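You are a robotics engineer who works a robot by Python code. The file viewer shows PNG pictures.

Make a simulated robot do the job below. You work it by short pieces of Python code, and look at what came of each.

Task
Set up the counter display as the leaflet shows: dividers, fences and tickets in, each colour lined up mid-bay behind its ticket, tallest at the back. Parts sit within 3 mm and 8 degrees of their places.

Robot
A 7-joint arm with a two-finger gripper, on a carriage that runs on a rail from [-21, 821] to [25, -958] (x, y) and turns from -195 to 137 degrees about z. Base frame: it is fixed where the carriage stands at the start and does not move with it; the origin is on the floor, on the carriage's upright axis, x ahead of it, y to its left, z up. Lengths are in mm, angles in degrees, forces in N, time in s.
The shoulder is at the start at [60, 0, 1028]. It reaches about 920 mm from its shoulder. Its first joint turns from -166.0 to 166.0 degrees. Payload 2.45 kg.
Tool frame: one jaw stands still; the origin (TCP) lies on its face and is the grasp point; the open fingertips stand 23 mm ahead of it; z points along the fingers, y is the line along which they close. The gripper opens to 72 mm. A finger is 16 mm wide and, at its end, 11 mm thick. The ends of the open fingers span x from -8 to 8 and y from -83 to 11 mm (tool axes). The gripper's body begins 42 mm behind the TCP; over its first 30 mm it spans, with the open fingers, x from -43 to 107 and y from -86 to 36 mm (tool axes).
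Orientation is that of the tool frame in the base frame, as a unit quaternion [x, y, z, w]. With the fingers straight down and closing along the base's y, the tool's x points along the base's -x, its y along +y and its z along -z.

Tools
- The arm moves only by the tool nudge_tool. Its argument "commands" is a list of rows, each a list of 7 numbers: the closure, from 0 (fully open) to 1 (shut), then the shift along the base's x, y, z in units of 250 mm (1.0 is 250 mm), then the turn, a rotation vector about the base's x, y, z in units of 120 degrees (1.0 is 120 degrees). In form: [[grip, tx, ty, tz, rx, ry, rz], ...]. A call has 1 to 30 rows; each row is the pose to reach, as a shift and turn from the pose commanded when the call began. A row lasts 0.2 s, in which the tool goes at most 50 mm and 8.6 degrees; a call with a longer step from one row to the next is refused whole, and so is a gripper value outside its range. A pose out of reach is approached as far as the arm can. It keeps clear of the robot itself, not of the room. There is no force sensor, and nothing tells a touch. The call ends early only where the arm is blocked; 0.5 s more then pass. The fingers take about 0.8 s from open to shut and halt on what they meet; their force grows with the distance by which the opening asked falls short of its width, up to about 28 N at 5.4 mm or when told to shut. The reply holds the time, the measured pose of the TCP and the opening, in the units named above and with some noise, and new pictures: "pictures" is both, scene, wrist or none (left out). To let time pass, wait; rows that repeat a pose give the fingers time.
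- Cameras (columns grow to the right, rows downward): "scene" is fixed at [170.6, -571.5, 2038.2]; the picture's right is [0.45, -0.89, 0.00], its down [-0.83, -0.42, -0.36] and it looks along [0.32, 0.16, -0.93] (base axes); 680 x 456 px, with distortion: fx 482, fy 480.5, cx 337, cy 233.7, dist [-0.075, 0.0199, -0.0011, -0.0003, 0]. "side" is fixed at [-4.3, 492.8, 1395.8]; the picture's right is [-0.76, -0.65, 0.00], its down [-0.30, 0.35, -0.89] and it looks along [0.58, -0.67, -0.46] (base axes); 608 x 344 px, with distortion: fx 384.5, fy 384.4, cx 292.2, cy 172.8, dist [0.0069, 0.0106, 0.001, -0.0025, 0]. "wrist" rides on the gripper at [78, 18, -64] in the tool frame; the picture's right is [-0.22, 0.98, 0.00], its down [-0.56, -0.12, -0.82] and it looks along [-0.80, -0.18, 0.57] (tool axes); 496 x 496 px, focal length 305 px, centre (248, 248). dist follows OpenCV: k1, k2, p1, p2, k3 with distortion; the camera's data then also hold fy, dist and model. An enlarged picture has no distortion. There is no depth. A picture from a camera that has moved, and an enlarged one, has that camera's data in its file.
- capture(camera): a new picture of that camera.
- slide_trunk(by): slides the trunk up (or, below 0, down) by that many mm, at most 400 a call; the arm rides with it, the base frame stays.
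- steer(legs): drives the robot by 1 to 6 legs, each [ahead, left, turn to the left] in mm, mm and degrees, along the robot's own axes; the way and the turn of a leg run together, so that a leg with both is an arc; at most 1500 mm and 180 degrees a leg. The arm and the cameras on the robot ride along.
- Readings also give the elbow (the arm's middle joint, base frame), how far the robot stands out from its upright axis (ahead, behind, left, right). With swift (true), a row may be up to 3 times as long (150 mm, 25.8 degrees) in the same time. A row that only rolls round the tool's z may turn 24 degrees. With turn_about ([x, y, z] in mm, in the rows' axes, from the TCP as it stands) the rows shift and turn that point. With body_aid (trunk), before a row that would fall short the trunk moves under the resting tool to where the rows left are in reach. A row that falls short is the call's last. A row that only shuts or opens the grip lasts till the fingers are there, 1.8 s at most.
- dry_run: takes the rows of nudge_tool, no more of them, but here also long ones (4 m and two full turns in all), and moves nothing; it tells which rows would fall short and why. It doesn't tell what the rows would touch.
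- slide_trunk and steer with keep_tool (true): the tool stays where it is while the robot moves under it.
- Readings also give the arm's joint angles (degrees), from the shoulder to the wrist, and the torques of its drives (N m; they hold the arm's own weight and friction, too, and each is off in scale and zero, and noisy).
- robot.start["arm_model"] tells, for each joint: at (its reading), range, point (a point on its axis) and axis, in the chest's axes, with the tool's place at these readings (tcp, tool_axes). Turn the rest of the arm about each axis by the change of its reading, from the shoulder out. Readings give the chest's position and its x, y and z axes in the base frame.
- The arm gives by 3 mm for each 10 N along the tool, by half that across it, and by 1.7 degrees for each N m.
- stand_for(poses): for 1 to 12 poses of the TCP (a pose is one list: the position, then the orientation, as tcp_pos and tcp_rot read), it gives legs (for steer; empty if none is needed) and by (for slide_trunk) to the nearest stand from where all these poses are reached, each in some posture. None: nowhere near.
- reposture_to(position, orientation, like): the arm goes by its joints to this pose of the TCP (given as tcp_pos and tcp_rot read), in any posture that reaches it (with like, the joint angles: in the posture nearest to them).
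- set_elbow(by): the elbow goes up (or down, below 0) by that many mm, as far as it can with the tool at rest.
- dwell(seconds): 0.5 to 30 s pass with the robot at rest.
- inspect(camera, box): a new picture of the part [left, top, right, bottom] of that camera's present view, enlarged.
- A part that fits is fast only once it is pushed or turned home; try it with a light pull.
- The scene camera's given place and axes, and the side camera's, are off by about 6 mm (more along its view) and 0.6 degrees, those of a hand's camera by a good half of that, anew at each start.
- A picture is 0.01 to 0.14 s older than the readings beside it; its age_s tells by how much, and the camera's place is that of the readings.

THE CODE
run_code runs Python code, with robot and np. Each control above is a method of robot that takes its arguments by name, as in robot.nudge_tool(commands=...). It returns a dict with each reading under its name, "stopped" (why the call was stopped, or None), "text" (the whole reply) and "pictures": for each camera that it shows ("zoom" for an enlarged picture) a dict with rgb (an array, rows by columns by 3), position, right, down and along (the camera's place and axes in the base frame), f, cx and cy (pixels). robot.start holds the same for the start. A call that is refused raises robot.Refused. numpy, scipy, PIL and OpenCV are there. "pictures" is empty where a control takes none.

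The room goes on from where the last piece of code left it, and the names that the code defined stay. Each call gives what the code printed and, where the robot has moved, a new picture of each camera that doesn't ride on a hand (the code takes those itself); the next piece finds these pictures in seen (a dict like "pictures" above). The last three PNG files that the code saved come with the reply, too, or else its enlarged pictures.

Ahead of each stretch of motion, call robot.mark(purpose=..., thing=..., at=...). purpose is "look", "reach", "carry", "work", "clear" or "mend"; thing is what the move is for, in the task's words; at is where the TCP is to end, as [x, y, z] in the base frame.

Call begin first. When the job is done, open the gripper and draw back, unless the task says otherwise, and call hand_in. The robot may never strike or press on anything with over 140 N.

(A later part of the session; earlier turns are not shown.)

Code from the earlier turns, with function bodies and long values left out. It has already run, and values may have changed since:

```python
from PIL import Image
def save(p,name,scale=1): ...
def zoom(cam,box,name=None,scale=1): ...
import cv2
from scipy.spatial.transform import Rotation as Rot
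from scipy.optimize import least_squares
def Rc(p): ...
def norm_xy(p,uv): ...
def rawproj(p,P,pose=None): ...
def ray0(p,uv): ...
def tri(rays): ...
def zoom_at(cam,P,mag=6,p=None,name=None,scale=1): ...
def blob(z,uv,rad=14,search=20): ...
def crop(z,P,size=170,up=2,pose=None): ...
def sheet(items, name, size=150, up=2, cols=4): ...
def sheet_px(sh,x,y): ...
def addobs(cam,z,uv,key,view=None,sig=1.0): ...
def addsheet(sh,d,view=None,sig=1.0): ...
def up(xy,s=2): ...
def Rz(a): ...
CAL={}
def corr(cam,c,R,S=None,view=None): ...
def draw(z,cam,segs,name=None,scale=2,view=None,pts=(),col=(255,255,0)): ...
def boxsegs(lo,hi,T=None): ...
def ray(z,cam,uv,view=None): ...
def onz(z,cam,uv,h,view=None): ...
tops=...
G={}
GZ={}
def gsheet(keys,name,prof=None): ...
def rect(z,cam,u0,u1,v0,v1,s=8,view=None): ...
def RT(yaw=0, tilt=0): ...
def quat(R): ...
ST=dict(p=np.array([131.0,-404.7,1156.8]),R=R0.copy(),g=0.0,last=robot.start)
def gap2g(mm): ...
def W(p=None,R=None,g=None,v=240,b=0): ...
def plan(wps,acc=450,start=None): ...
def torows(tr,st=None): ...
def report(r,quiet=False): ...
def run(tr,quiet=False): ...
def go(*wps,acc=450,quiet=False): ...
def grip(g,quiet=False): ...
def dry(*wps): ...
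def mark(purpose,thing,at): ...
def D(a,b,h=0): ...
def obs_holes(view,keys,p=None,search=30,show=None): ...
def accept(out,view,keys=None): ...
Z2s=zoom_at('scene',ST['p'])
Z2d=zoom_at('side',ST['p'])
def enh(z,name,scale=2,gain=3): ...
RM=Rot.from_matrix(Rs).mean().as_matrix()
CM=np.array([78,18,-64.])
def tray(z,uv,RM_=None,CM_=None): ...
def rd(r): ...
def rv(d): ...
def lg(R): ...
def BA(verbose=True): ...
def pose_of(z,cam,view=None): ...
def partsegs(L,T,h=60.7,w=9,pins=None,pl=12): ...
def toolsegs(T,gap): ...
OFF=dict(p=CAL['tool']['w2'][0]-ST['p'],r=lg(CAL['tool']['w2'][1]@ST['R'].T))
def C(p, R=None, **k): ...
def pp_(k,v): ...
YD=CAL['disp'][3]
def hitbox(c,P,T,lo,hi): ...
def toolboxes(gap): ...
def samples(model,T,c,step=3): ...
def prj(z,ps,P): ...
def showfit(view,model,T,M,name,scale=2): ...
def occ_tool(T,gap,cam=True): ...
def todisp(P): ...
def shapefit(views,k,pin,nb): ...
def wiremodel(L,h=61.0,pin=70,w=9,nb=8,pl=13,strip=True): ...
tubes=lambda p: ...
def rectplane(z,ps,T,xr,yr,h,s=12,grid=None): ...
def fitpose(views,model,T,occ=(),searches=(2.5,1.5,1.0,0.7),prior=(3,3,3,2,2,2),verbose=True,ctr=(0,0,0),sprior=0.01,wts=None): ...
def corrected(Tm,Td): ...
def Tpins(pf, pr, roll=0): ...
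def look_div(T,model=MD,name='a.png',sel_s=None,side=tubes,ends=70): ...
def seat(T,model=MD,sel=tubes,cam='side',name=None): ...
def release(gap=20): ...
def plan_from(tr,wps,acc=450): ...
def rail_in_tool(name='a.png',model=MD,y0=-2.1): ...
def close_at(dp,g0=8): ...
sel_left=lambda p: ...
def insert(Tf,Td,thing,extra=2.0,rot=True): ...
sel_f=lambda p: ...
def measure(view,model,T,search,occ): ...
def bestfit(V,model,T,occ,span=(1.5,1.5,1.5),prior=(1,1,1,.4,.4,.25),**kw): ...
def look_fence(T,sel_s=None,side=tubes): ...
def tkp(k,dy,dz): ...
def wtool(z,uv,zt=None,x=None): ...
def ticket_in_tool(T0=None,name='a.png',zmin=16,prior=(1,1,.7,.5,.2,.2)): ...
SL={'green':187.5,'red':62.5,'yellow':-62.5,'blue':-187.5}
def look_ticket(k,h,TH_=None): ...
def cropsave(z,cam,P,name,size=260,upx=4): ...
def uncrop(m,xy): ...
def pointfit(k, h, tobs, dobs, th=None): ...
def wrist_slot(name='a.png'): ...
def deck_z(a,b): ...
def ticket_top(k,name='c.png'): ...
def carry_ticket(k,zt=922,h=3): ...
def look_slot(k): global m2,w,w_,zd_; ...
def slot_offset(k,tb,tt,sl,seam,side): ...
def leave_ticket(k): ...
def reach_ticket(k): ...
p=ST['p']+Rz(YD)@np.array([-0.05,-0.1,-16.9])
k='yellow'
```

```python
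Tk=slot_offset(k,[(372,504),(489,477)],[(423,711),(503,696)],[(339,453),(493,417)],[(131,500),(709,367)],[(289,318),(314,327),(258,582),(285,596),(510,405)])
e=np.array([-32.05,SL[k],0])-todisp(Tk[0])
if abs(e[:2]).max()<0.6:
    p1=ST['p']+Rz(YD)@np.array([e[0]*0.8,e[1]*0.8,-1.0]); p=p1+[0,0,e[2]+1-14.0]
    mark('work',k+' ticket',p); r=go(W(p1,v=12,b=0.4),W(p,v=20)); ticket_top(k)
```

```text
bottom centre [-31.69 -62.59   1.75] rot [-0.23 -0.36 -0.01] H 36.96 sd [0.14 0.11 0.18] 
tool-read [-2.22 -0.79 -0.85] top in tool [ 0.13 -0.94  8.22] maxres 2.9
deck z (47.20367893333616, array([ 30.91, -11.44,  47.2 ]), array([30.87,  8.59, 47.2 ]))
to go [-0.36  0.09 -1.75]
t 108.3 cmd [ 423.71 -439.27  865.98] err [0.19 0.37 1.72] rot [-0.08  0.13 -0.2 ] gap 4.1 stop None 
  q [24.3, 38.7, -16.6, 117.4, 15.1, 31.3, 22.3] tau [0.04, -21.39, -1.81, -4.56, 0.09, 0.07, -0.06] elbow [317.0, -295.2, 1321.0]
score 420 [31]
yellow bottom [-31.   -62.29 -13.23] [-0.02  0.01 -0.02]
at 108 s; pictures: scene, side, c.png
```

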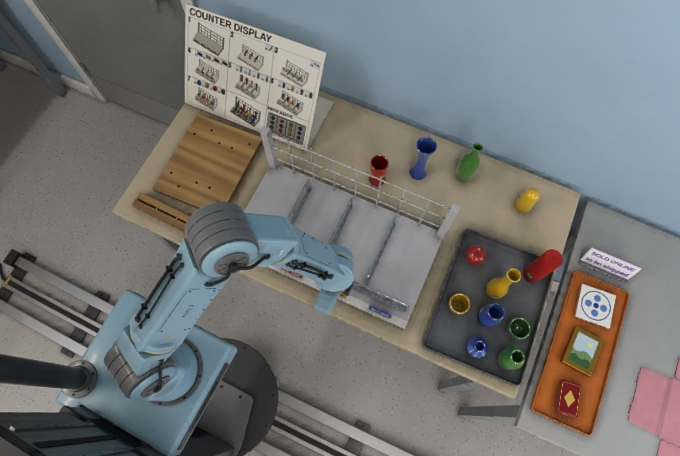

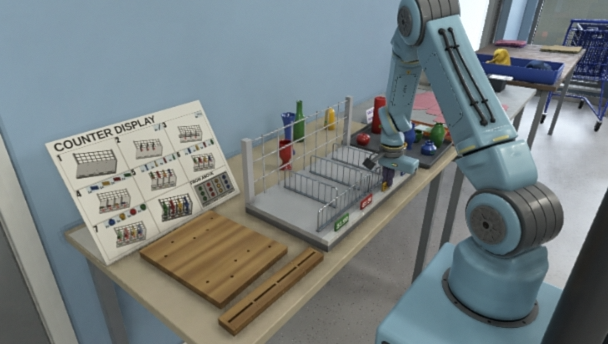

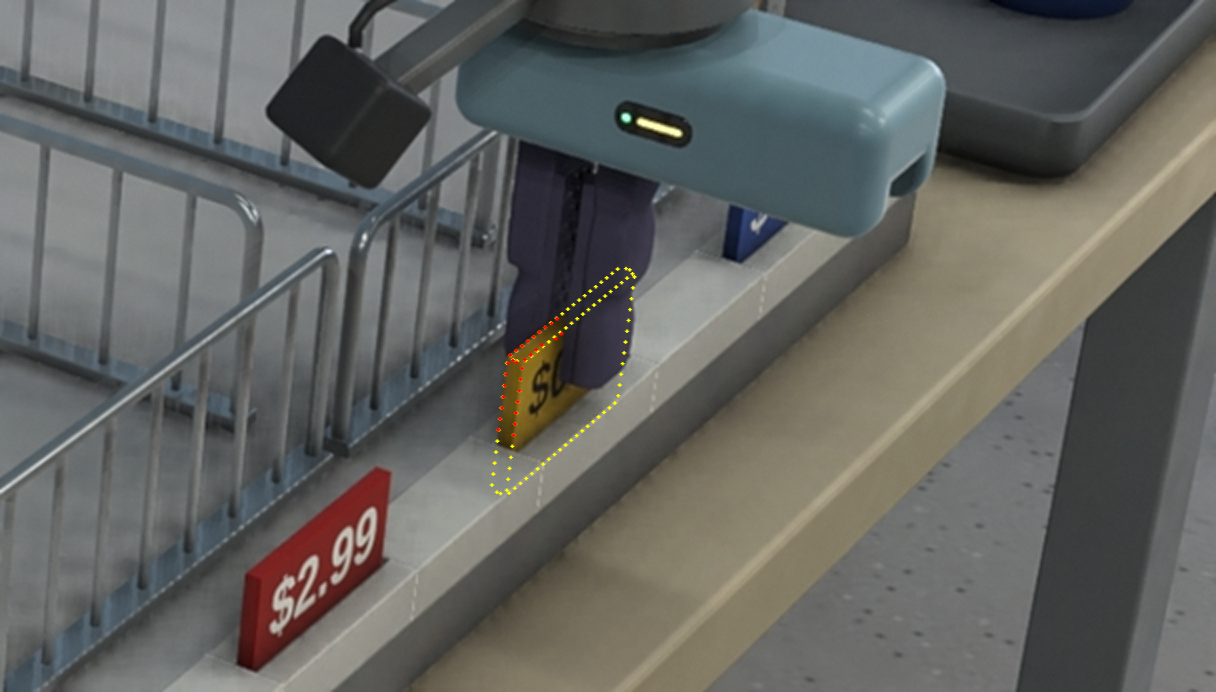

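```python
# final frame correction from the two hand orientations
WSH=np.array([1.35,-0.65,0.0])
for v in CAL['pose']: CAL['pose'][v]=(CAL['pose'][v][0]+WSH,CAL['pose'][v][1])
for k_ in CAL['P']: CAL['P'][k_]=CAL['P'][k_]+WSH
CAL['disp']=CAL['disp'].copy(); CAL['disp'][:3]+=WSH
CAL['CM']=CAL['CM']+[-1.35,-0.55,0]; PW=(CAL['CM'],CAL['RM'])
for k_,(a,ua,b,ub) in tops.items():
    G[k_]=tri([ray(a,'scene',up(ua,1.8)),ray(b,'side',up(ub))])[0]; print(k_,G[k_])
VW={'scene':'scene0','side':'side0','wrist':'wrist0','w1':'w1'}
def profile_img(k,v,s=3,zr=(795,968),half=40):
    z=GZ[k][v]; ps=CAL['pose'][VW[v]]; c=G[k]; d=np.r_[c[:2]-ps[0][:2],0]; d/=np.linalg.norm(d); ex_=np.array([d[1],-d[0],0])
    T=(np.r_[c[:2],0],np.stack([ex_,[0,0,1],-d],1))
    xx,yy=np.meshgrid(np.arange(-half,half,1/s),np.arange(zr[1],zr[0],-1/s)); P=np.stack([xx,yy,0*xx],-1).reshape(-1,3)@T[1].T+T[0]
    m=prj(z,ps,P)[0].reshape(*xx.shape,2).astype('float32'); im=cv2.remap(np.asarray(z['rgb']).astype('uint8'),m[...,0],m[...,1],cv2.INTER_CUBIC)
    im=np.clip(im*1.5,0,255).astype('uint8')
    for y in range(800,zr[1],20):
        vv=int((zr[1]-y)*s); im[vv,::6]=255; cv2.putText(im,str(y),(0,vv-2),0,0.4,(255,255,255),1)
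    for x in range(-30,31,10): im[::6,int((x+half)*s)]=255
    return im
ks=['grnT','redT','yelT','bluT']
Image.fromarray(np.vstack([np.hstack([profile_img(k_,v,4) for k_ in ks]) for v in('side','w1')])).save('a.png')
ks=['grnM','redM','yelM','bluM']
Image.fromarray(np.vstack([np.hstack([profile_img(k_,v,4,(795,915)) for k_ in ks]) for v in('side','w1')])).save('b.png')
ks=['grnS','redS','yelS','bluS']
Image.fromarray(np.vstack([np.hstack([profile_img(k_,v,4,(790,875)) for k_ in ks]) for v in('side','w1')])).save('c.png')
```

```text
redT [ 706.2  -887.73  949.44]
yelT [ 619.31 -811.6   958.89]
bluM [ 537.55 -816.57  900.03]
grnM [ 460.36 -900.81  897.08]
yelS [ 532.49 -736.19  849.57]
bluS [ 455.94 -820.42  848.37]
grnS [ 540.93 -896.03  846.72]
redS [ 678.25 -728.23  847.07]
redM [ 782.41 -393.3   896.38]
bluT [ 853.26 -491.01  950.72]
grnT [ 903.74 -612.93  960.34]
yelM [ 885.86 -799.03  890.26]
at 108 s; pictures: a.png, b.png, c.png
```

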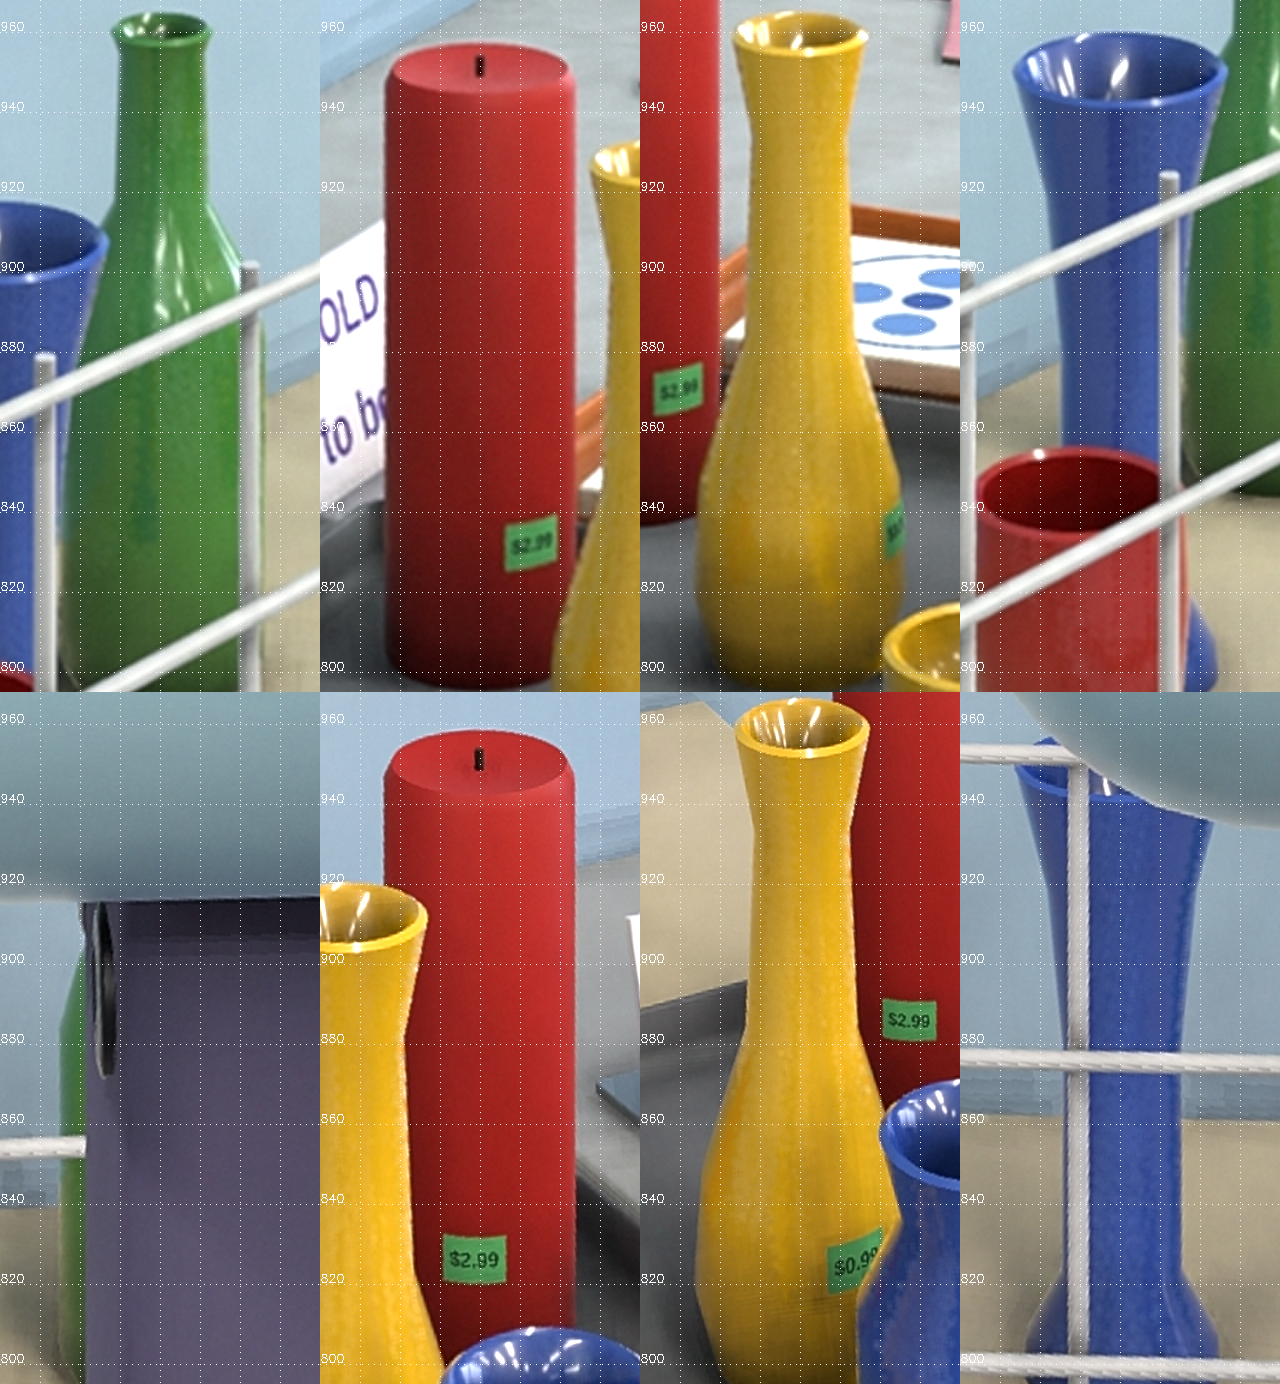

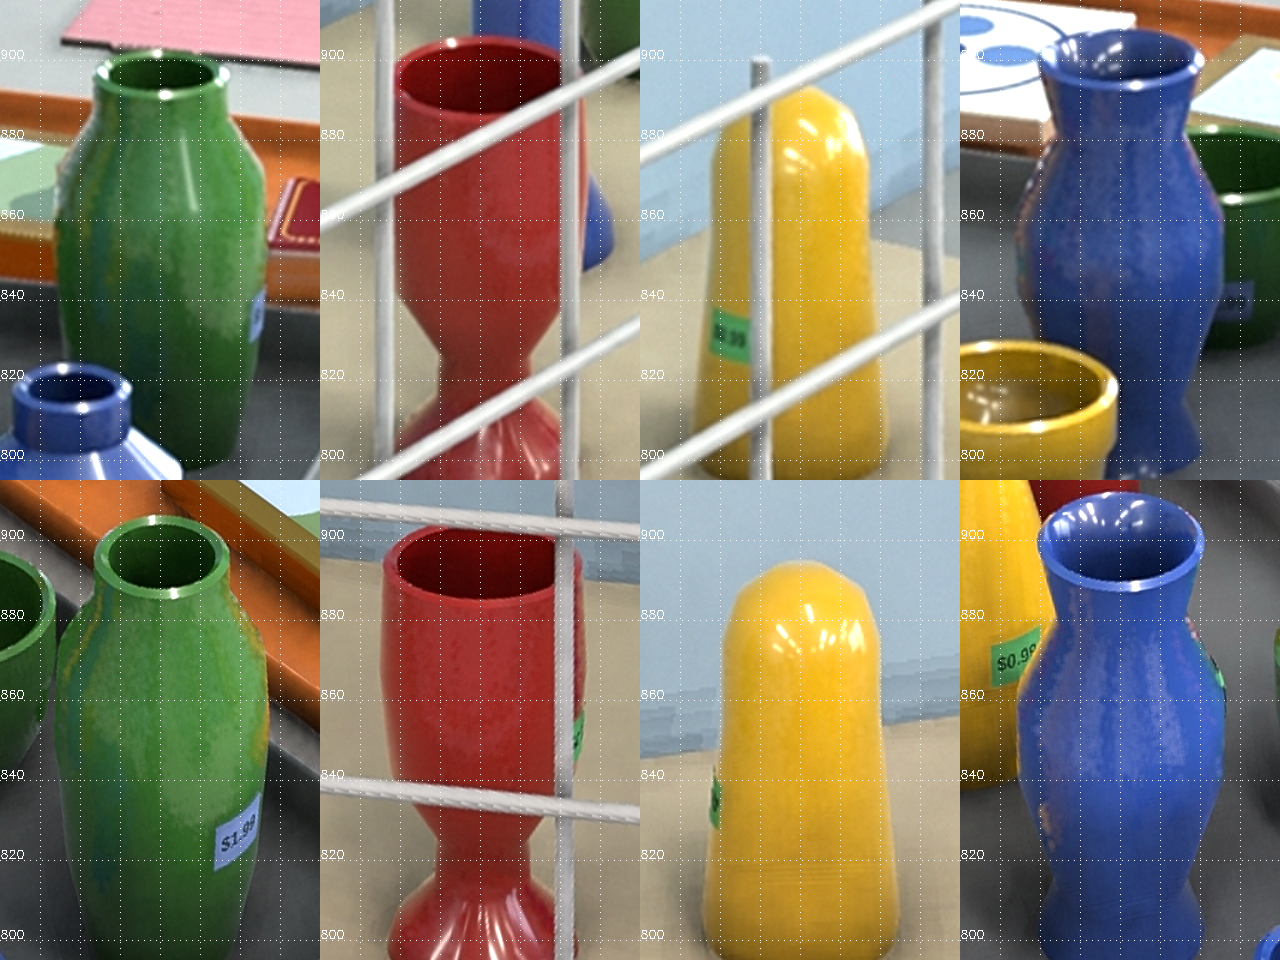

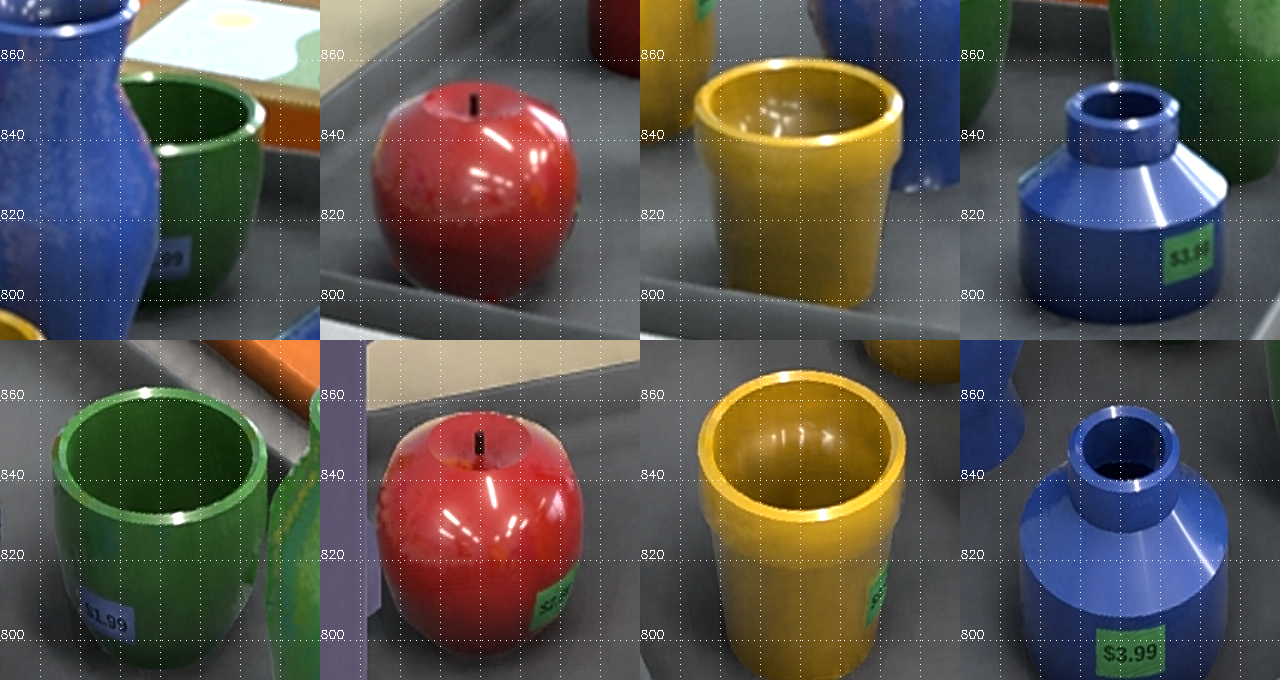

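```python
AM=robot.start['arm_model']; AX=np.array(AM['axis'],float); AX/=np.linalg.norm(AX,axis=1)[:,None]; PT=np.array(AM['point'],float); Q0=np.array(AM['at']); QR=np.array(AM['range'])
def fk(q,chest):
    R=np.eye(3);t=np.array(chest,float); J=[]
    for i in range(7):
        J.append((R@PT[i]+t,R@AX[i])); Ri=Rot.from_rotvec(AX[i]*np.radians(q[i]-Q0[i])).as_matrix(); t=t+R@(PT[i]-Ri@PT[i]); R=R@Ri
    return R@np.array(AM['tcp'])+t,R@np.array(AM['tool_axes']).T,J
def ik(p,R,chest,q0,q3=0):
    def res(q):
        a,b,_=fk(q,chest); return np.r_[a-p,lg(b@R.T)*5,(q[2]-q3)*0.05]
    s=least_squares(res,np.clip(q0,QR[:,0]+.1,QR[:,1]-.1),bounds=(QR[:,0],QR[:,1])); return s.x,np.linalg.norm(s.fun[:6])
l=ST['last']; p_,R_,J=fk(l['joint angles'],l['chest position']); print(p_,l['tcp_pos'],J[3][0],l['elbow'])
TB=[((-22,-86,-76),(22,36,-42)),((-43,-22,-92),(-20,22,-50)),((-41,-41,-112),(41,41,-72)),((68,-2,-98),(108,42,-47)),((38,2,-100),(75,26,-68))]
def circ(c,r,ps):
    d=c-ps[0]; d/=np.linalg.norm(d); a=np.cross(d,[0,0,1.]); a/=np.linalg.norm(a); b=np.cross(d,a); t=np.linspace(0,2*np.pi,30)[:,None]; return c+r*(np.cos(t)*a+np.sin(t)*b)
def armsegs(l,cam):
    T=rd(l); _,_,J=fk(l['joint angles'],l['chest position']); ps=pose_of(None,cam); wc=J[5][0]
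    return sum([boxsegs(lo,hi,T) for lo,hi in TB],[])+[circ(wc,70,ps)]+[circ(wc-J[4][1]*s,50,ps) for s in(70,140,210)]+[circ(T[0]-T[1][:,2]*130,55,ps)]
zs_=zoom_at('scene',J[5][0],mag=3); zd_=zoom_at('side',J[5][0]-[0,0,40],mag=2.2)
draw(zs_,'scene',armsegs(l,'scene'),'a.png',1.7); draw(zd_,'side',armsegs(l,'side'),'b.png',2)
T=(CAL['tool']['w2'][0]+WSH+[-1.35,0.55,0],CAL['tool']['w2'][1]); sg=sum([boxsegs(lo,hi,T) for lo,hi in TB],[])
a=draw(Z2s,'scene',sg,scale=1.5);b=draw(Z2d,'side',sg,scale=1.5); Image.fromarray(np.vstack([a[:,:912],b])).save('c.png')
```

```text
[ 422.68 -438.29  867.12] [423.9, -438.9, 867.7] [ 316.26 -294.49 1321.61] [317.0, -295.2, 1321.0]
at 108 s; pictures: a.png, b.png, c.png
```

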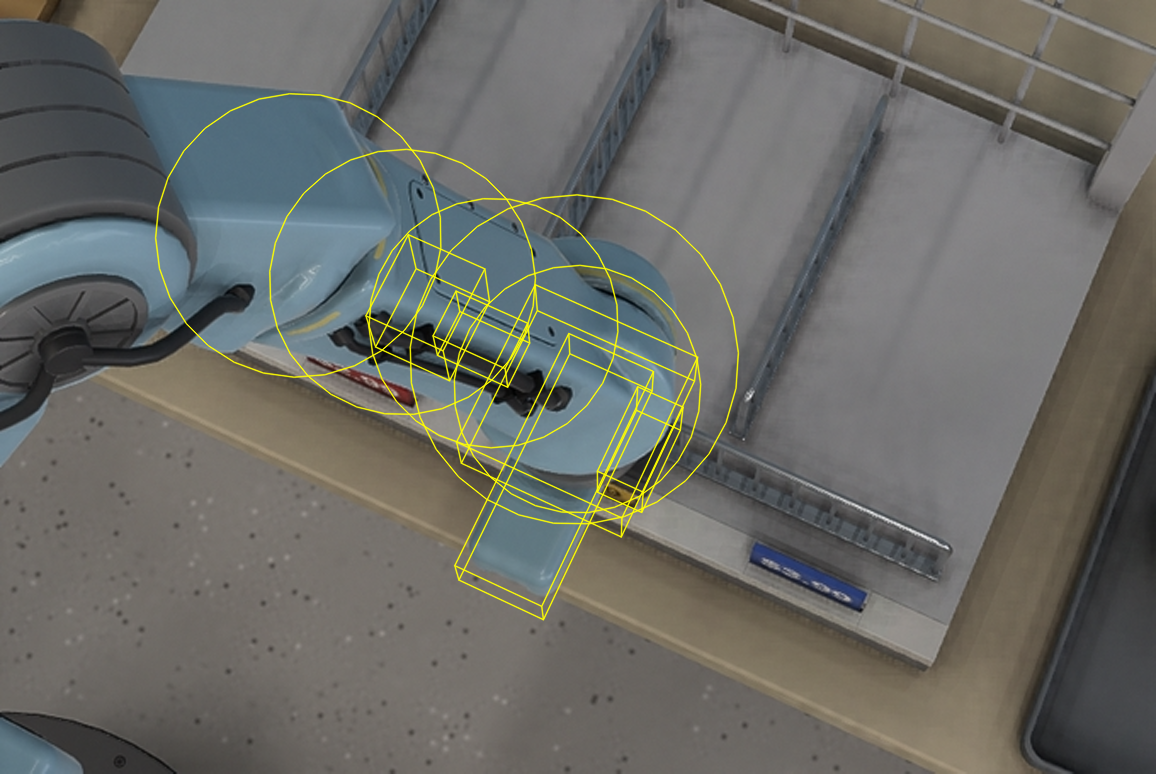

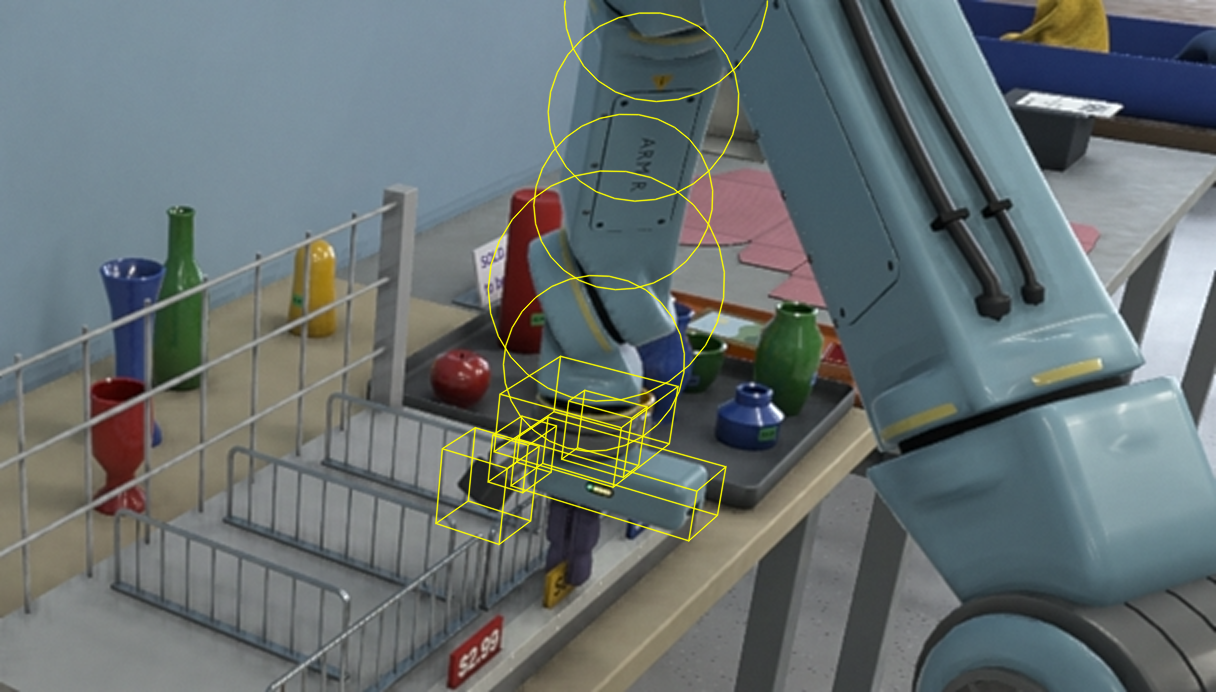

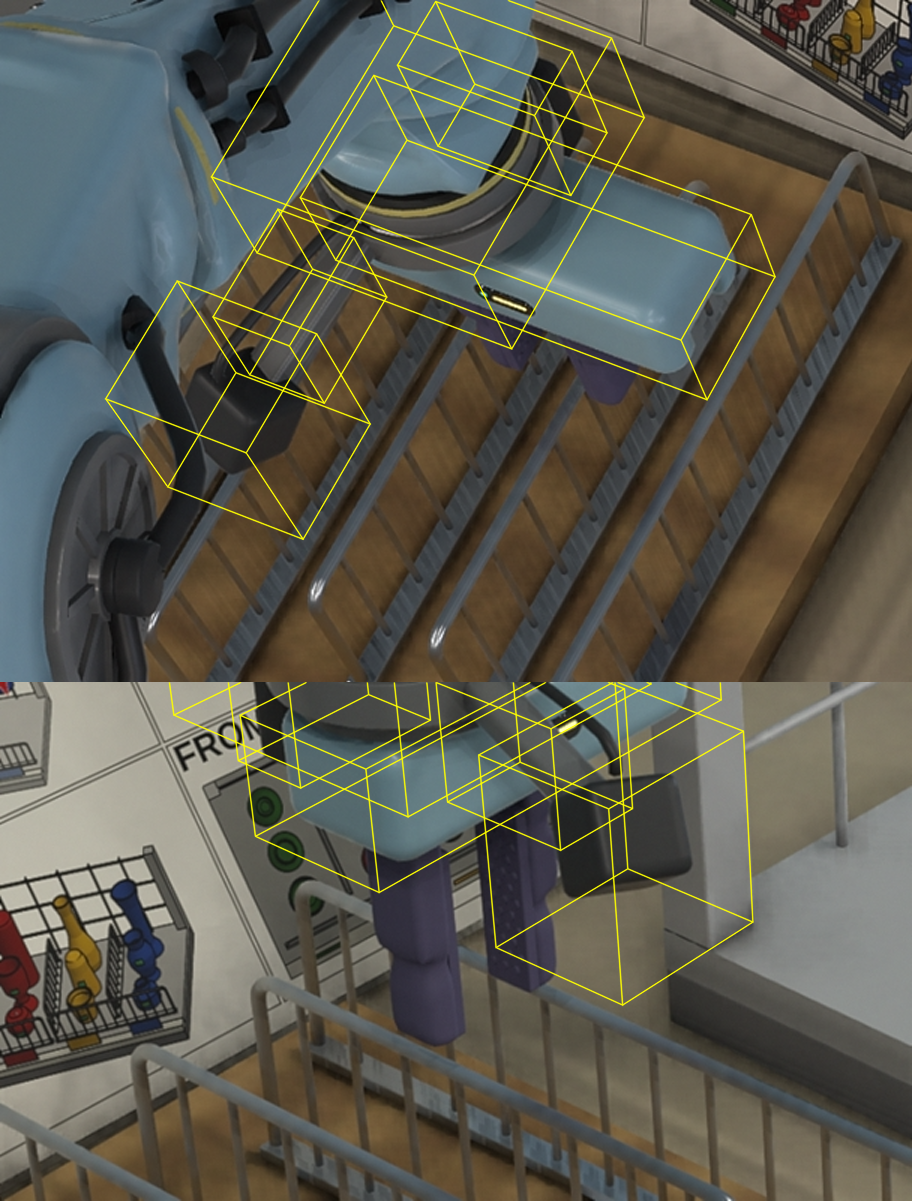

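```python
TRAYZ=804.5; TABZ=800.2; DECK=CAL['disp'][2]
PROF={'grnT':[(800,25.5),(885,25.5),(918,12),(953,11),(958,12.5),(960.3,12.5)],'redT':[(804,24),(951,24)],
'yelT':[(804,22),(825,26.5),(835,26.5),(848,25),(883,14),(935,12),(959,16.7)],'bluT':[(800,24.5),(822,15),(865,14.5),(920,19),(950.7,26.7)],
'grnM':[(804,19),(830,24),(855,26.5),(872,25),(887,17),(897,17)],'redM':[(800,23.5),(803,23.5),(818,11.5),(826,11.5),(843,22),(870,25.3),(896.4,24.5)],
'yelM':[(800,24.5),(840,21),(877,19),(890,13),(894,3)],'bluM':[(804,20.5),(817,17),(850,26),(858,26),(882,16.7),(900,20.5)],
'grnS':[(804,15),(825,25),(846.7,26.7)],'redS':[(804,13),(815,22),(828,25.7),(842,22),(849,13)],'yelS':[(804,18),(836,23.5),(838,25.7),(849.6,25.7)],'bluS':[(804,25.7),(828,25.7),(838,14),(848.4,14)]}
BASE={k_:(TABZ if k_ in('grnT','bluT','redM','yelM') else TRAYZ) for k_ in PROF}
G['redS'][:2]=CAL['P']['wick2'][:2]; G['redT'][:2]=CAL['P']['wick1'][:2]; G['yelM'][:2]+=[-0.5,-0.6]; G['redM'][:2]+=[0,-0.4]
POS={k_:np.r_[G[k_][:2],BASE[k_]] for k_ in PROF}
BAY={'grn':187.5,'red':62.5,'yel':-62.5,'blu':-187.5}; ROW={'T':178,'M':112,'S':46}
GOAL={k_:D(ROW[k_[3]],BAY[k_[:3]],0) for k_ in PROF}
NAME={'grnT':'green bottle','redT':'red pillar candle','yelT':'yellow tall vase','bluT':'blue tall vase','grnM':'green jar','redM':'red goblet','yelM':'yellow shaker','bluM':'blue urn','grnS':'green bowl','redS':'red ball candle','yelS':'yellow pot','bluS':'blue inkwell'}
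def sdf_good(k,pos,P):
    pr=np.array(PROF[k],float); pr[0,0]=BASE[k]; poly=np.c_[np.r_[0,pr[:,1],0],np.r_[0,pr[:,0]-BASE[k],pr[-1,0]-BASE[k]]]
    q=np.c_[np.linalg.norm(P[:,:2]-pos[:2],axis=1),P[:,2]-pos[2]]; a=poly[:-1];b=poly[1:]; ab=b-a
    t=np.clip(((q[:,None]-a)*ab).sum(2)/(ab*ab).sum(1),0,1); d=np.linalg.norm(q[:,None]-a-t[...,None]*ab,axis=2).min(1)
    ins=(q[:,1]>0)&(q[:,1]<poly[-1,1])&(q[:,0]<np.interp(q[:,1],poly[1:-1,1],poly[1:-1,0])); return np.where(ins,-d,d)
ENV={'grid':((226,-250,0),(234,250,187)),'postL':((218,240,0),(238,260,187)),'postR':((218,-260,0),(238,-240,187)),'deck':((-42,-260,-34),(238,260,0)),'fence':((-3,-247,0),(3,247,63)),'tickets':((-35,-218,0),(-29,218,25)),'table':((-85,-700,-80),(560,700,-34)),'wall':((545,-900,-100),(600,900,900)),'leaflet':((300,210,-34),(480,640,235))}
for b in(-125,0,125): ENV['div%d'%b]=((21,b-3,0),(207,b+3,63))
def sdf_box(lo,hi,q):
    lo=np.array(lo);hi=np.array(hi); d=np.abs(q-(lo+hi)/2)-(hi-lo)/2; return np.linalg.norm(np.maximum(d,0),axis=1)+np.minimum(d.max(1),0)
def boxpts(lo,hi,st=6):
    g=[np.linspace(lo[i],hi[i],max(int(np.ceil((hi[i]-lo[i])/st))+1,2)) for i in range(3)]; P=np.stack(np.meshgrid(*g,indexing='ij'),-1).reshape(-1,3)
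    return P[((abs(P-lo)<1e-6)|(abs(P-hi)<1e-6)).any(1)]
tt=np.linspace(0,2*np.pi,32,endpoint=False)
HAND={'body':boxpts((-22,-86,-76),(22,36,-42)),'box':boxpts((-43,-24,-98),(-20,24,-52)),'ring':np.array([(41*np.cos(t),41*np.sin(t),z_) for t in tt for z_ in(-72,-85,-100)]),
 'cam':boxpts((-15,-15,-29),(15,15,1))@RM.T+CM,'brk':boxpts((38,2,-95),(78,24,-68))}
def fingers(gap):
    f=np.vstack([boxpts((-8,0,5),(8,12.5,23),4),boxpts((-8,0,-42),(8,16,5),4)]); return f,f*[1,-1,1]-[0,gap,0]
def clearance(p,R,gap,pos,held=None,skipfing=None,chest=None,q=None):
    parts={k_:(v@R.T+p,0) for k_,v in HAND.items()}; a,b=fingers(gap); parts['fix']=(a@R.T+p,0); parts['mov']=(b@R.T+p,0)
    wc=p-R[:,2]*181.6; parts['wrist']=(wc[None],62); parts['neck']=((p-R[:,2]*130)[None],52)
    if q is not None: _,_,J=fk(q,chest); parts['fore']=(np.array([wc-J[4][1]*s for s in range(30,300,25)]),50)
    if held is not None:
        k_,Ah=held; pr=np.array(PROF[k_],float); pr[0,0]=BASE[k_]; zz=np.r_[pr[:,0],np.arange(pr[0,0],pr[-1,0],8)]; rr=np.interp(zz,pr[:,0],pr[:,1])
        parts['held']=(np.array([(r_*np.cos(t),r_*np.sin(t),z_-BASE[k_]) for z_,r_ in zip(zz,rr) for t in tt[::2]])+Ah,0)
    out=[]
    for n,(P,rad) in parts.items():
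        qd=todisp(P); c=P.mean(0)
        for e,(lo,hi) in ENV.items():
            if n=='held' and e in('deck','table') and True: continue
            out.append((sdf_box(lo,hi,qd).min()-rad,n,e))
        for k_,ps_ in pos.items():
            if held is not None and k_==held[0] and n=='held': continue
            if k_==skipfing and n in('fix','mov'): continue
            if np.linalg.norm(c[:2]-ps_[:2])<260: out.append((sdf_good(k_,ps_,P).min()-rad,n,k_))
    out.sort(); return out
def fmt(o,n=3): return ', '.join('%s-%s %.0f'%(a,b,d) for d,a,b in o[:n])
# grasp: crossing height, its place along the finger, tilt, pick heading, radius, carriage y, place heading
GR={'yelT':(955,6,20,9,16.7,-520,0),'redT':(930,4,20,-31,24,-520,0),'grnT':(937,8,42,-5,11.6,-520,0),'bluT':(946,5,27,2,26.7,-520,0),
'redM':(886,12,14,90,25,-520,0),'grnM':(860,10,20,14,26.5,-520,0),'bluM':(896,8,20,65,20.5,-520,0),'yelM':(870,13,31,0,19.7,-790,0),
'grnS':(842,4,12,-65,26.7,-790,0),'redS':(828,13,12,42,25.7,-790,0),'yelS':(843,4,12,52,25.7,-790,0),'bluS':(820,17,10,-28,25.7,-790,0)}
def chest_at(y,z=1028.3): return np.array([-0.026*y,y,z])
def gpose(k,pos,heading):
    zc,s,tilt,_,rc=GR[k][:5]; R=RT(heading,tilt); return pos+[0,0,zc-BASE[k]]-R@np.array([0,-rc,s]),R
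def survey(order):
    pos=dict(POS)
    for k_ in order:
        g=GR[k_]; ch=chest_at(g[5]); gap=min(2*g[4]+14,72)
        for what,ps_,h in(('pick',pos[k_],g[3]),('place',GOAL[k_],g[6]+YD)):
            pos[k_]=ps_; p,R=gpose(k_,ps_,h); az=np.degrees(np.arctan2(p[1]-ch[1],p[0]-ch[0]-60))
            q,e=ik(p,R,ch,[-az,50,0,70,-15,55,-10-h+az]); 
            print(k_,what,p.round(),'q',q.round(),'e%.0f'%e,fmt(clearance(p+R[:,1]*3,R,gap,pos,skipfing=k_,chest=ch,q=q)))
        a,b=fingers(2*g[4]); print('      pads',sdf_good(k_,pos[k_],a@R.T+p).min().round(1))
ORDER=['yelT','redT','grnT','bluT','redM','grnM','bluM','yelM','grnS','redS','yelS','bluS']
survey(ORDER)
```

```text
yelT pick [ 615. -795.  961.] q [ 31.  40.   0.  91.  12.  41. -67.] e0 body-yelT 39, mov-redT 53, box-yelT 57
yelT place [ 629. -418.  990.] q [-11.  31.  -0. 102. -15.  31.   8.] e0 fix-grid 35, mov-grid 35, body-yelT 39
      pads 0.6
redT pick [ 717. -866.  934.] q [ 28.  57.   0.  59. -15.  50.  -9.] e0 body-redT 18, box-redT 38, ring-redT 49
redT place [ 626. -286.  963.] q [-25.  38.  -0.  95. -25.  35.  28.] e0 body-redT 18, box-grid 27, mov-grid 34
      pads 0.0
grnT pick [ 899. -601.  943.] q [  6.  67.   0.  42.  -8.  33. -10.] e0 body-grnT 24, fore-grid 33, fore-postR 36
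grnT place [ 619. -174.  977.] q [-39.  40.  -0.  95. -78.  30.  90.] e0 body-grnT 24, fix-grid 32, mov-grid 32
      pads -0.2
bluT pick [ 850. -464.  950.] q [ -4.  62.   0.  47. -15.  51. -10.] e0 cam-grid 30, body-bluT 31, brk-grid 49
bluT place [ 632. -533.  984.] q [  2.  29.   0. 109.   2.  17. -13.] e0 mov-postR 25, body-bluT 31, mov-grid 33
      pads 0.4
redM pick [ 757. -397.  898.] q [  -7.   63.    0.   52.   -6.   75. -111.] e0 neck-grid 15, wrist-grid 23, cam-grid 25
redM place [ 559. -287.  932.] q [-28.  35.  -0. 106. -22.  31.  30.] e0 mov-div0 15, box-redT 20, fix-div125 22
      pads -0.1
grnM pick [ 451. -876.  869.] q [  50.   42.    0.  110.   36.   30. -111.] e0 body-grnM 12, fix-bluS 23, box-grnM 28
grnM place [ 555. -160.  899.] q [-40.  44.  -0.  95. -36.  32.  54.] e0 mov-div125 6, body-grnM 12, cam-fence 20
      pads 0.1
bluM pick [ 518. -810.  904.] q [  40.   43.    0.   97.   11.   56. -139.] e0 body-bluM 39, fix-yelS 48, fix-bluS 48
bluM place [ 566. -541.  933.] q [  3.  29.   0. 120.   5.  13. -16.] e0 box-bluT 23, fix-div-125 26, body-bluT 36
      pads 0.3
yelM pick [ 879. -780.  881.] q [ -1.  69.   0.  45. -11.  40.  -9.] e0 body-yelM 31, box-yelM 44, fix-table 57
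yelM place [ 558. -417.  915.] q [-44.  43.  -0.  99. -63.  29.  84.] e0 mov-div-125 16, cam-fence 16, fix-div0 23
      pads -0.3
grnS pick [ 565. -884.  846.] q [  7.  42.  -0. 113. -36.  24.  79.] e0 fix-table 22, mov-table 22, body-grnS 36
grnS place [ 491. -162.  876.] q [-59.  77.  -0.  24. -36.  86.  35.] e0 mov-div125 6, body-div125 16, fix-deck 17
      pads 0.2
redS pick [ 661. -711.  841.] q [ -6.  50.   0.  95.   8.  31. -58.] e0 fix-table 16, mov-table 16, cam-yelS 26
redS place [ 493. -288.  870.] q [-53.  55.  -0.  76. -27.  50.  48.] e0 mov-div0 7, body-div125 11, body-div0 11
      pads 0.2
yelS pick [ 512. -721.  847.] q [ -5.  38.   0. 125.  43.  14. -95.] e0 fix-table 23, mov-table 23, cam-bluS 34
yelS place [ 498. -413.  877.] q [-45.  44.  -0.  99. -26.  33.  49.] e0 mov-div-125 7, fix-div0 15, body-div0 17
      pads 0.0
bluS pick [ 465. -796.  837.] q [ -1.  37.  -0. 135.  85.  -6. -53.] e0 fix-table 12, mov-table 12, body-bluS 29
bluS place [ 499. -538.  866.] q [-33.  39.  -0. 115. -22.  21.  42.] e0 body-div-125 8, fix-deck 8, mov-deck 8
      pads 0.0
at 108 s; pictures: none, as the robot has not moved
```

```python
GR={'yelT':(955,6,15,9,16.7,-640,0),'redT':(930,4,15,-31,24,-640,0),'grnT':(937,8,41,1,11.6,-640,0),'bluT':(946,5,31,8,26.7,-640,0),
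'redM':(886,12,16,88,25,-640,0),'grnM':(861,13,15,14,26.5,-640,0),'bluM':(896,8,15,65,20.5,-640,0),'yelM':(871,13,35,-10,19.7,-640,0),
'grnS':(842,4,8,-65,26.7,-640,0),'redS':(828,14,8,42,25.7,-640,0),'yelS':(843,4,8,52,25.7,-640,0),'bluS':(820,17,6,-28,25.7,-640,0)}
survey(ORDER)
pos=dict(POS); pos.update({k_:GOAL[k_] for k_ in ORDER[:7]})
for h in(-30,-20,-10,0,10,20,30):
    p,R=gpose('yelM',GOAL['yelM'],h+YD); pos['yelM']=GOAL['yelM']; print(h,fmt(clearance(p+R[:,1]*3,R,52,pos,skipfing='yelM')))
```

```text
yelT pick [ 615. -795.  961.] q [ 18.  35.   0. 100.   3.  37. -47.] e0 body-yelT 40, mov-redT 54, box-yelT 57
yelT place [ 630. -418.  991.] q [-24.  36.  -0.  91. -21.  45.  16.] e0 mov-grid 36, fix-grid 36, box-grid 37
      pads 0.6
redT pick [ 718. -866.  934.] q [ 19.  51.  -0.  72. -18.  50.   2.] e0 body-redT 20, box-redT 38, ring-redT 50
redT place [ 627. -286.  964.] q [-35.  46.  -0.  76. -26.  53.  27.] e0 body-redT 20, box-grid 21, mov-grid 35
      pads 0.0
grnT pick [ 898. -601.  943.] q [ -3.  66.   0.  44. -11.  33.  -5.] e0 body-grnT 24, fore-postR 35, fore-grid 36
grnT place [ 619. -174.  977.] q [-48.  50.  -0.  73. -62.  43.  71.] e0 body-grnT 24, mov-grid 32, fix-grid 32
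      pads -0.2
bluT pick [ 847. -465.  950.] q [-13.  63.  -0.  47. -16.  46.  -4.] e0 cam-grid 26, body-bluT 29, brk-grid 40
bluT place [ 632. -533.  984.] q [-13.  30.  -0. 110. -34.  13.  36.] e0 mov-postR 24, body-bluT 29, fix-grid 32
      pads 0.4
redM pick [ 757. -396.  898.] q [ -16.   67.    0.   43.   -5.   77. -100.] e0 neck-grid 13, wrist-grid 20, cam-grid 21
redM place [ 558. -287.  932.] q [-39.  42.  -0.  93. -28.  39.  41.] e0 mov-div0 15, fix-div125 21, box-redT 22
      pads -0.2
grnM pick [ 451. -876.  874.] q [  37.   35.    0.  125.   43.   18. -101.] e0 body-grnM 16, fix-bluS 24, box-grnM 32
grnM place [ 555. -160.  903.] q [-48.  55.  -0.  69. -29.  54.  42.] e0 mov-div125 6, body-grnM 16, box-grnT 30
      pads 0.1
bluM pick [ 518. -810.  904.] q [  27.   36.    0.  112.   16.   41. -125.] e0 body-bluM 41, fix-bluS 47, fix-yelS 48
bluM place [ 566. -541.  933.] q [-12.  31.  -0. 115. -14.  22.  13.] e0 box-bluT 17, fix-div-125 26, body-bluT 31
      pads 0.2
yelM pick [ 881. -779.  882.] q [ 10.  72.   0.  40. -10.  38.  -9.] e0 body-yelM 32, box-yelM 45, fix-table 58
yelM place [ 558. -417.  916.] q [-30.  35.  -0. 120.  75. -20. -40.] e0 cam-fence 9, mov-div-125 16, cam-div0 19
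      pads -0.3
grnS pick [ 565. -884.  846.] q [ 25.  47.  -0. 101. -19.  31.  42.] e0 fix-table 22, mov-table 22, body-grnS 38
grnS place [ 492. -162.  876.] q [-51.  53.  -0.  78. -22.  51.  42.] e0 mov-div125 6, box-grnM 16, fix-deck 18
      pads 0.1
redS pick [ 661. -711.  842.] q [  9.  51.   0.  90.   1.  39. -70.] e0 fix-table 18, mov-table 18, body-redS 33
redS place [ 494. -288.  872.] q [-42.  44.  -0. 101. -19.  34.  41.] e0 mov-div0 7, box-redM 8, fix-deck 13
      pads 0.5
yelS pick [ 512. -721.  847.] q [ 14.  39.   0. 121.  19.  21. -94.] e0 fix-table 23, mov-table 23, body-yelS 36
yelS place [ 498. -413.  877.] q [-30.  37.  -0. 116. -17.  23.  32.] e0 mov-div-125 7, fix-div0 15, body-div0 18
      pads 0.0
bluS pick [ 466. -797.  837.] q [ 22.  39.   0. 127.  -7.  10.   8.] e0 fix-table 13, mov-table 13, body-bluS 29
bluS place [ 501. -538.  867.] q [-14.  35.  -0. 124.  -9.  17.  13.] e0 fix-deck 9, mov-deck 9, body-div-125 9
      pads 0.0
-30 cam-fence 11, cam-div0 16, mov-div-125 18
-20 cam-fence 10, cam-div0 10, mov-div-125 17
-10 cam-fence 9, cam-div0 13, mov-div-125 17
0 cam-fence 9, mov-div-125 17, cam-div0 19
10 cam-fence 9, mov-div-125 16, fix-div0 23
20 cam-fence 9, mov-div-125 16, fix-div0 23
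30 cam-fence 9, mov-div-125 18, fix-div0 23
at 108 s; pictures: none, as the robot has not moved
```

```python
def sil(k,T,c,zr=None,rim=True):
    pr=np.array(PROF[k],float); pr[0,0]=BASE[k]; pr[:,0]-=BASE[k]; cl=(c-T[0])@T[1]; rho=np.hypot(*cl[:2]); pc=np.arctan2(cl[1],cl[0]); out=[]
    for (z0,r0),(z1,r1) in zip(pr[:-1],pr[1:]):
        m=(r1-r0)/(z1-z0)
        for z_ in np.arange(z0+1.5,z1-1,2.5):
            if zr and not zr[0]<=z_<=zr[1]: continue
            r_=r0+m*(z_-z0); cs=(r_+m*(cl[2]-z_))/rho
            if abs(cs)>0.9: continue
            for s in(-1,1):
                f=pc+s*np.arccos(cs); u=np.array([np.cos(f),np.sin(f),0]); out.append((u*r_+[0,0,z_],u*m+[0,0,1],u,0))
    if rim and k not in('yelM','redS') and (zr is None or zr[1]>=pr[-1,0]):
        z_,r_=pr[-1]; r_-=(1.2 if k=='redT' else 0.2)
        for f in np.linspace(0,2*np.pi,48,endpoint=False):
            u=np.array([np.cos(f),np.sin(f),0])
            if np.cos(f-pc)<0.25: out.append((u*r_+[0,0,z_-.4],np.array([-u[1],u[0],0]),u,1))
    return [np.array([o[i] for o in out]) for i in range(4)] if out else None
def edge_at(z,uv,n,t,S_):
    if '_im' not in z: z['_im']=cv2.GaussianBlur(np.asarray(z['rgb']).astype('float32'),(0,0),0.7)
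    ts=np.arange(-S_-3,S_+3.01,0.25); pr=0
    for k_ in(-1.5,0,1.5):
        xy=uv+ts[:,None]*n+k_*t; pr=pr+cv2.remap(z['_im'],xy[None,:,0].astype('float32'),xy[None,:,1].astype('float32'),cv2.INTER_LINEAR)[0]/3
    ch=pr/(pr.sum(1,keepdims=True)+30)*350; pr=np.c_[ch,pr.mean(1)*0.6].astype('float32')
    g=np.linalg.norm(np.gradient(cv2.GaussianBlur(pr,(1,9),1.5),axis=0),axis=1)*4; g[abs(ts)>S_]=0; j=g.argmax()
    return ts[j],g[j]*(abs(ts[j])<S_-0.3)
def fitgood(k,views,pos,occ=(),prior=(3,3,1,.01,.01),searches=(3,2,1.2),show=None,verbose=True):
    nv=len(views); x=np.zeros(5+nv); TT=lambda x:(pos+x[:3],rv([x[3],x[4],0]))
    for s in searches:
        T=TT(x); data=[]
        for i,v in enumerate(views):
            z,ps=v[:2]; S_=sil(k,T,ps[0],v[2] if len(v)>2 else None); M=[]
            if S_ is not None:
                p,d,u,kind=S_; P=(p+u*x[5+i])@T[1].T+T[0]; uv,dep=prj(z,ps,P); t=prj(z,ps,P+.3*d@T[1].T)[0]-uv; t/=np.linalg.norm(t,axis=1)[:,None]; n=np.c_[-t[:,1],t[:,0]]
                ok=(dep>15)&(uv>5).all(1)&(uv[:,0]<z['rgb'].shape[1]-5)&(uv[:,1]<z['rgb'].shape[0]-5)
                for To,lo,hi in occ: ok&=~hitbox(ps[0],P,To,lo,hi)
                for j in np.where(ok)[0]:
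                    sc=z['f']/dep[j]; tt_,g=edge_at(z,uv[j],n[j],t[j],max(s*sc,1.5))
                    if g>5: M.append((p[j],u[j],uv[j]+tt_*n[j],n[j],sc))
            data.append([np.array([m[a] for m in M]) for a in range(5)] if M else None)
        def res(x,sep=False):
            T=TT(x); o=[((prj(v[0],v[1],(a[0]+a[1]*x[5+i])@T[1].T+T[0])[0]-a[2])*a[3]).sum(1)/a[4]/0.4 if a else np.zeros(0) for i,(v,a) in enumerate(zip(views,data))]
            return o if sep else np.concatenate(o+[x[:5]/np.array(prior)*2,x[5:]/0.4])
        so=least_squares(res,x,loss='cauchy'); x=so.x
    T=TT(x); sd=np.sqrt(np.diag(np.linalg.inv(so.jac.T@so.jac)))*2
    if verbose: print(k,'d',x,'sd',sd[:3],'n',[len(o) for o in res(x,True)],'med',[round(float(np.median(abs(o)))*.4,2) if len(o) else None for o in res(x,True)])
    if show:
        ims=[]
        for i,(v,a) in enumerate(zip(views,data)):
            z,ps=v[:2]; hh=PROF[k][-1][0]-BASE[k]; S_=sil(k,T,ps[0]); uv,dep=prj(z,ps,S_[0]@T[1].T+T[0]); uv=uv[dep>15]; H_,W_=z['rgb'].shape[:2]
            lo=np.maximum(uv.min(0)-25,0); hi=np.minimum(uv.max(0)+25,[W_,H_]); sz=max((hi-lo).max(),60); c=(lo+hi)/2; sc=480/sz
            Mx=np.array([[sc,0,240-c[0]*sc],[0,sc,240-c[1]*sc]]); im=cv2.warpAffine(np.asarray(z['rgb']).astype('uint8'),Mx,(480,480),flags=cv2.INTER_CUBIC); im=np.clip(im*1.3,0,255).astype('uint8')
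            for q_ in uv: cv2.circle(im,tuple(map(int,np.clip((q_-c)*sc+240,-999,999)*16)),16,(255,255,255),-1,cv2.LINE_AA,4)
            if a:
                for q_ in a[2]: cv2.circle(im,tuple(map(int,((q_-c)*sc+240)*16)),16,(255,0,255),-1,cv2.LINE_AA,4)
            ims.append(im)
        if show is True: return T,np.hstack(ims)
        Image.fromarray(np.hstack(ims)).save(show)
    return T
rows=[]
for k_ in ORDER:
    for v in('wrist','w1'): GZ[k_][v]['half']=0.5
    vs=[(GZ[k_][v],CAL['pose'][VW[v]]) for v in('scene','side','w1')]
    T,im=fitgood(k_,vs,POS[k_],searches=(1.5,1.2,1.0),prior=(1,1,.5,.01,.01),show=True); POS[k_][:2]=T[0][:2]; rows.append(cv2.resize(im,None,fx=.5,fy=.5,interpolation=cv2.INTER_AREA))
Image.fromarray(np.hstack([np.vstack(rows[:6]),np.vstack(rows[6:])])).save('a.png')
```

```text
yelT d [ 0.51 -0.59  0.78  0.    0.    0.1  -0.14  0.09] sd [0.19 0.15 0.21] n [112, 127, 121] med [0.22, 0.35, 0.25]
redT d [-0.25  0.09  0.01 -0.    0.    0.09 -0.7  -0.47] sd [0.15 0.15 0.17] n [142, 133, 96] med [0.25, 0.16, 0.08]
grnT d [ 0.05 -0.2   1.07  0.   -0.    0.18 -0.71 -0.32] sd [0.18 0.13 0.25] n [116, 101, 29] med [0.23, 0.15, 0.23]
bluT d [ 0.02 -0.35  0.52 -0.   -0.   -0.02 -0.05 -0.67] sd [0.18 0.1  0.24] n [103, 107, 92] med [0.25, 0.24, 0.26]
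redM d [-1.02 -0.25 -0.1  -0.   -0.    0.13 -1.34  0.07] sd [0.21 0.1  0.31] n [60, 59, 65] med [0.14, 0.34, 0.23]
grnM d [-0.37  0.03 -0.03  0.   -0.    0.51 -0.14  0.43] sd [0.17 0.19 0.25] n [82, 59, 87] med [0.19, 0.34, 0.22]
bluM d [-0.04  0.1   1.23  0.   -0.    0.57  0.3   0.15] sd [0.18 0.19 0.28] n [51, 55, 76] med [0.16, 0.24, 0.39]
yelM d [ 1.06  0.41  1.17  0.   -0.    0.61 -0.16 -0.35] sd [1.62 0.52 0.91] n [52, 8, 63] med [0.37, 0.11, 0.22]
grnS d [ 0.17  0.06 -0.29 -0.    0.    0.02  0.24  0.6 ] sd [0.36 0.35 0.5 ] n [26, 26, 37] med [0.26, 0.27, 0.28]
redS d [ 0.18 -0.29  0.07  0.    0.    0.62  0.31  0.72] sd [0.32 0.22 0.42] n [20, 22, 21] med [0.18, 0.35, 0.27]
yelS d [ 0.38 -0.3   0.49 -0.    0.    0.66  0.55  0.68] sd [0.21 0.18 0.32] n [49, 52, 56] med [0.16, 0.21, 0.18]
bluS d [-0.61 -0.55  0.92  0.   -0.    0.26 -0.04  0.01] sd [0.23 0.23 0.34] n [41, 47, 50] med [0.13, 0.29, 0.16]
at 108 s; pictures: a.png
```

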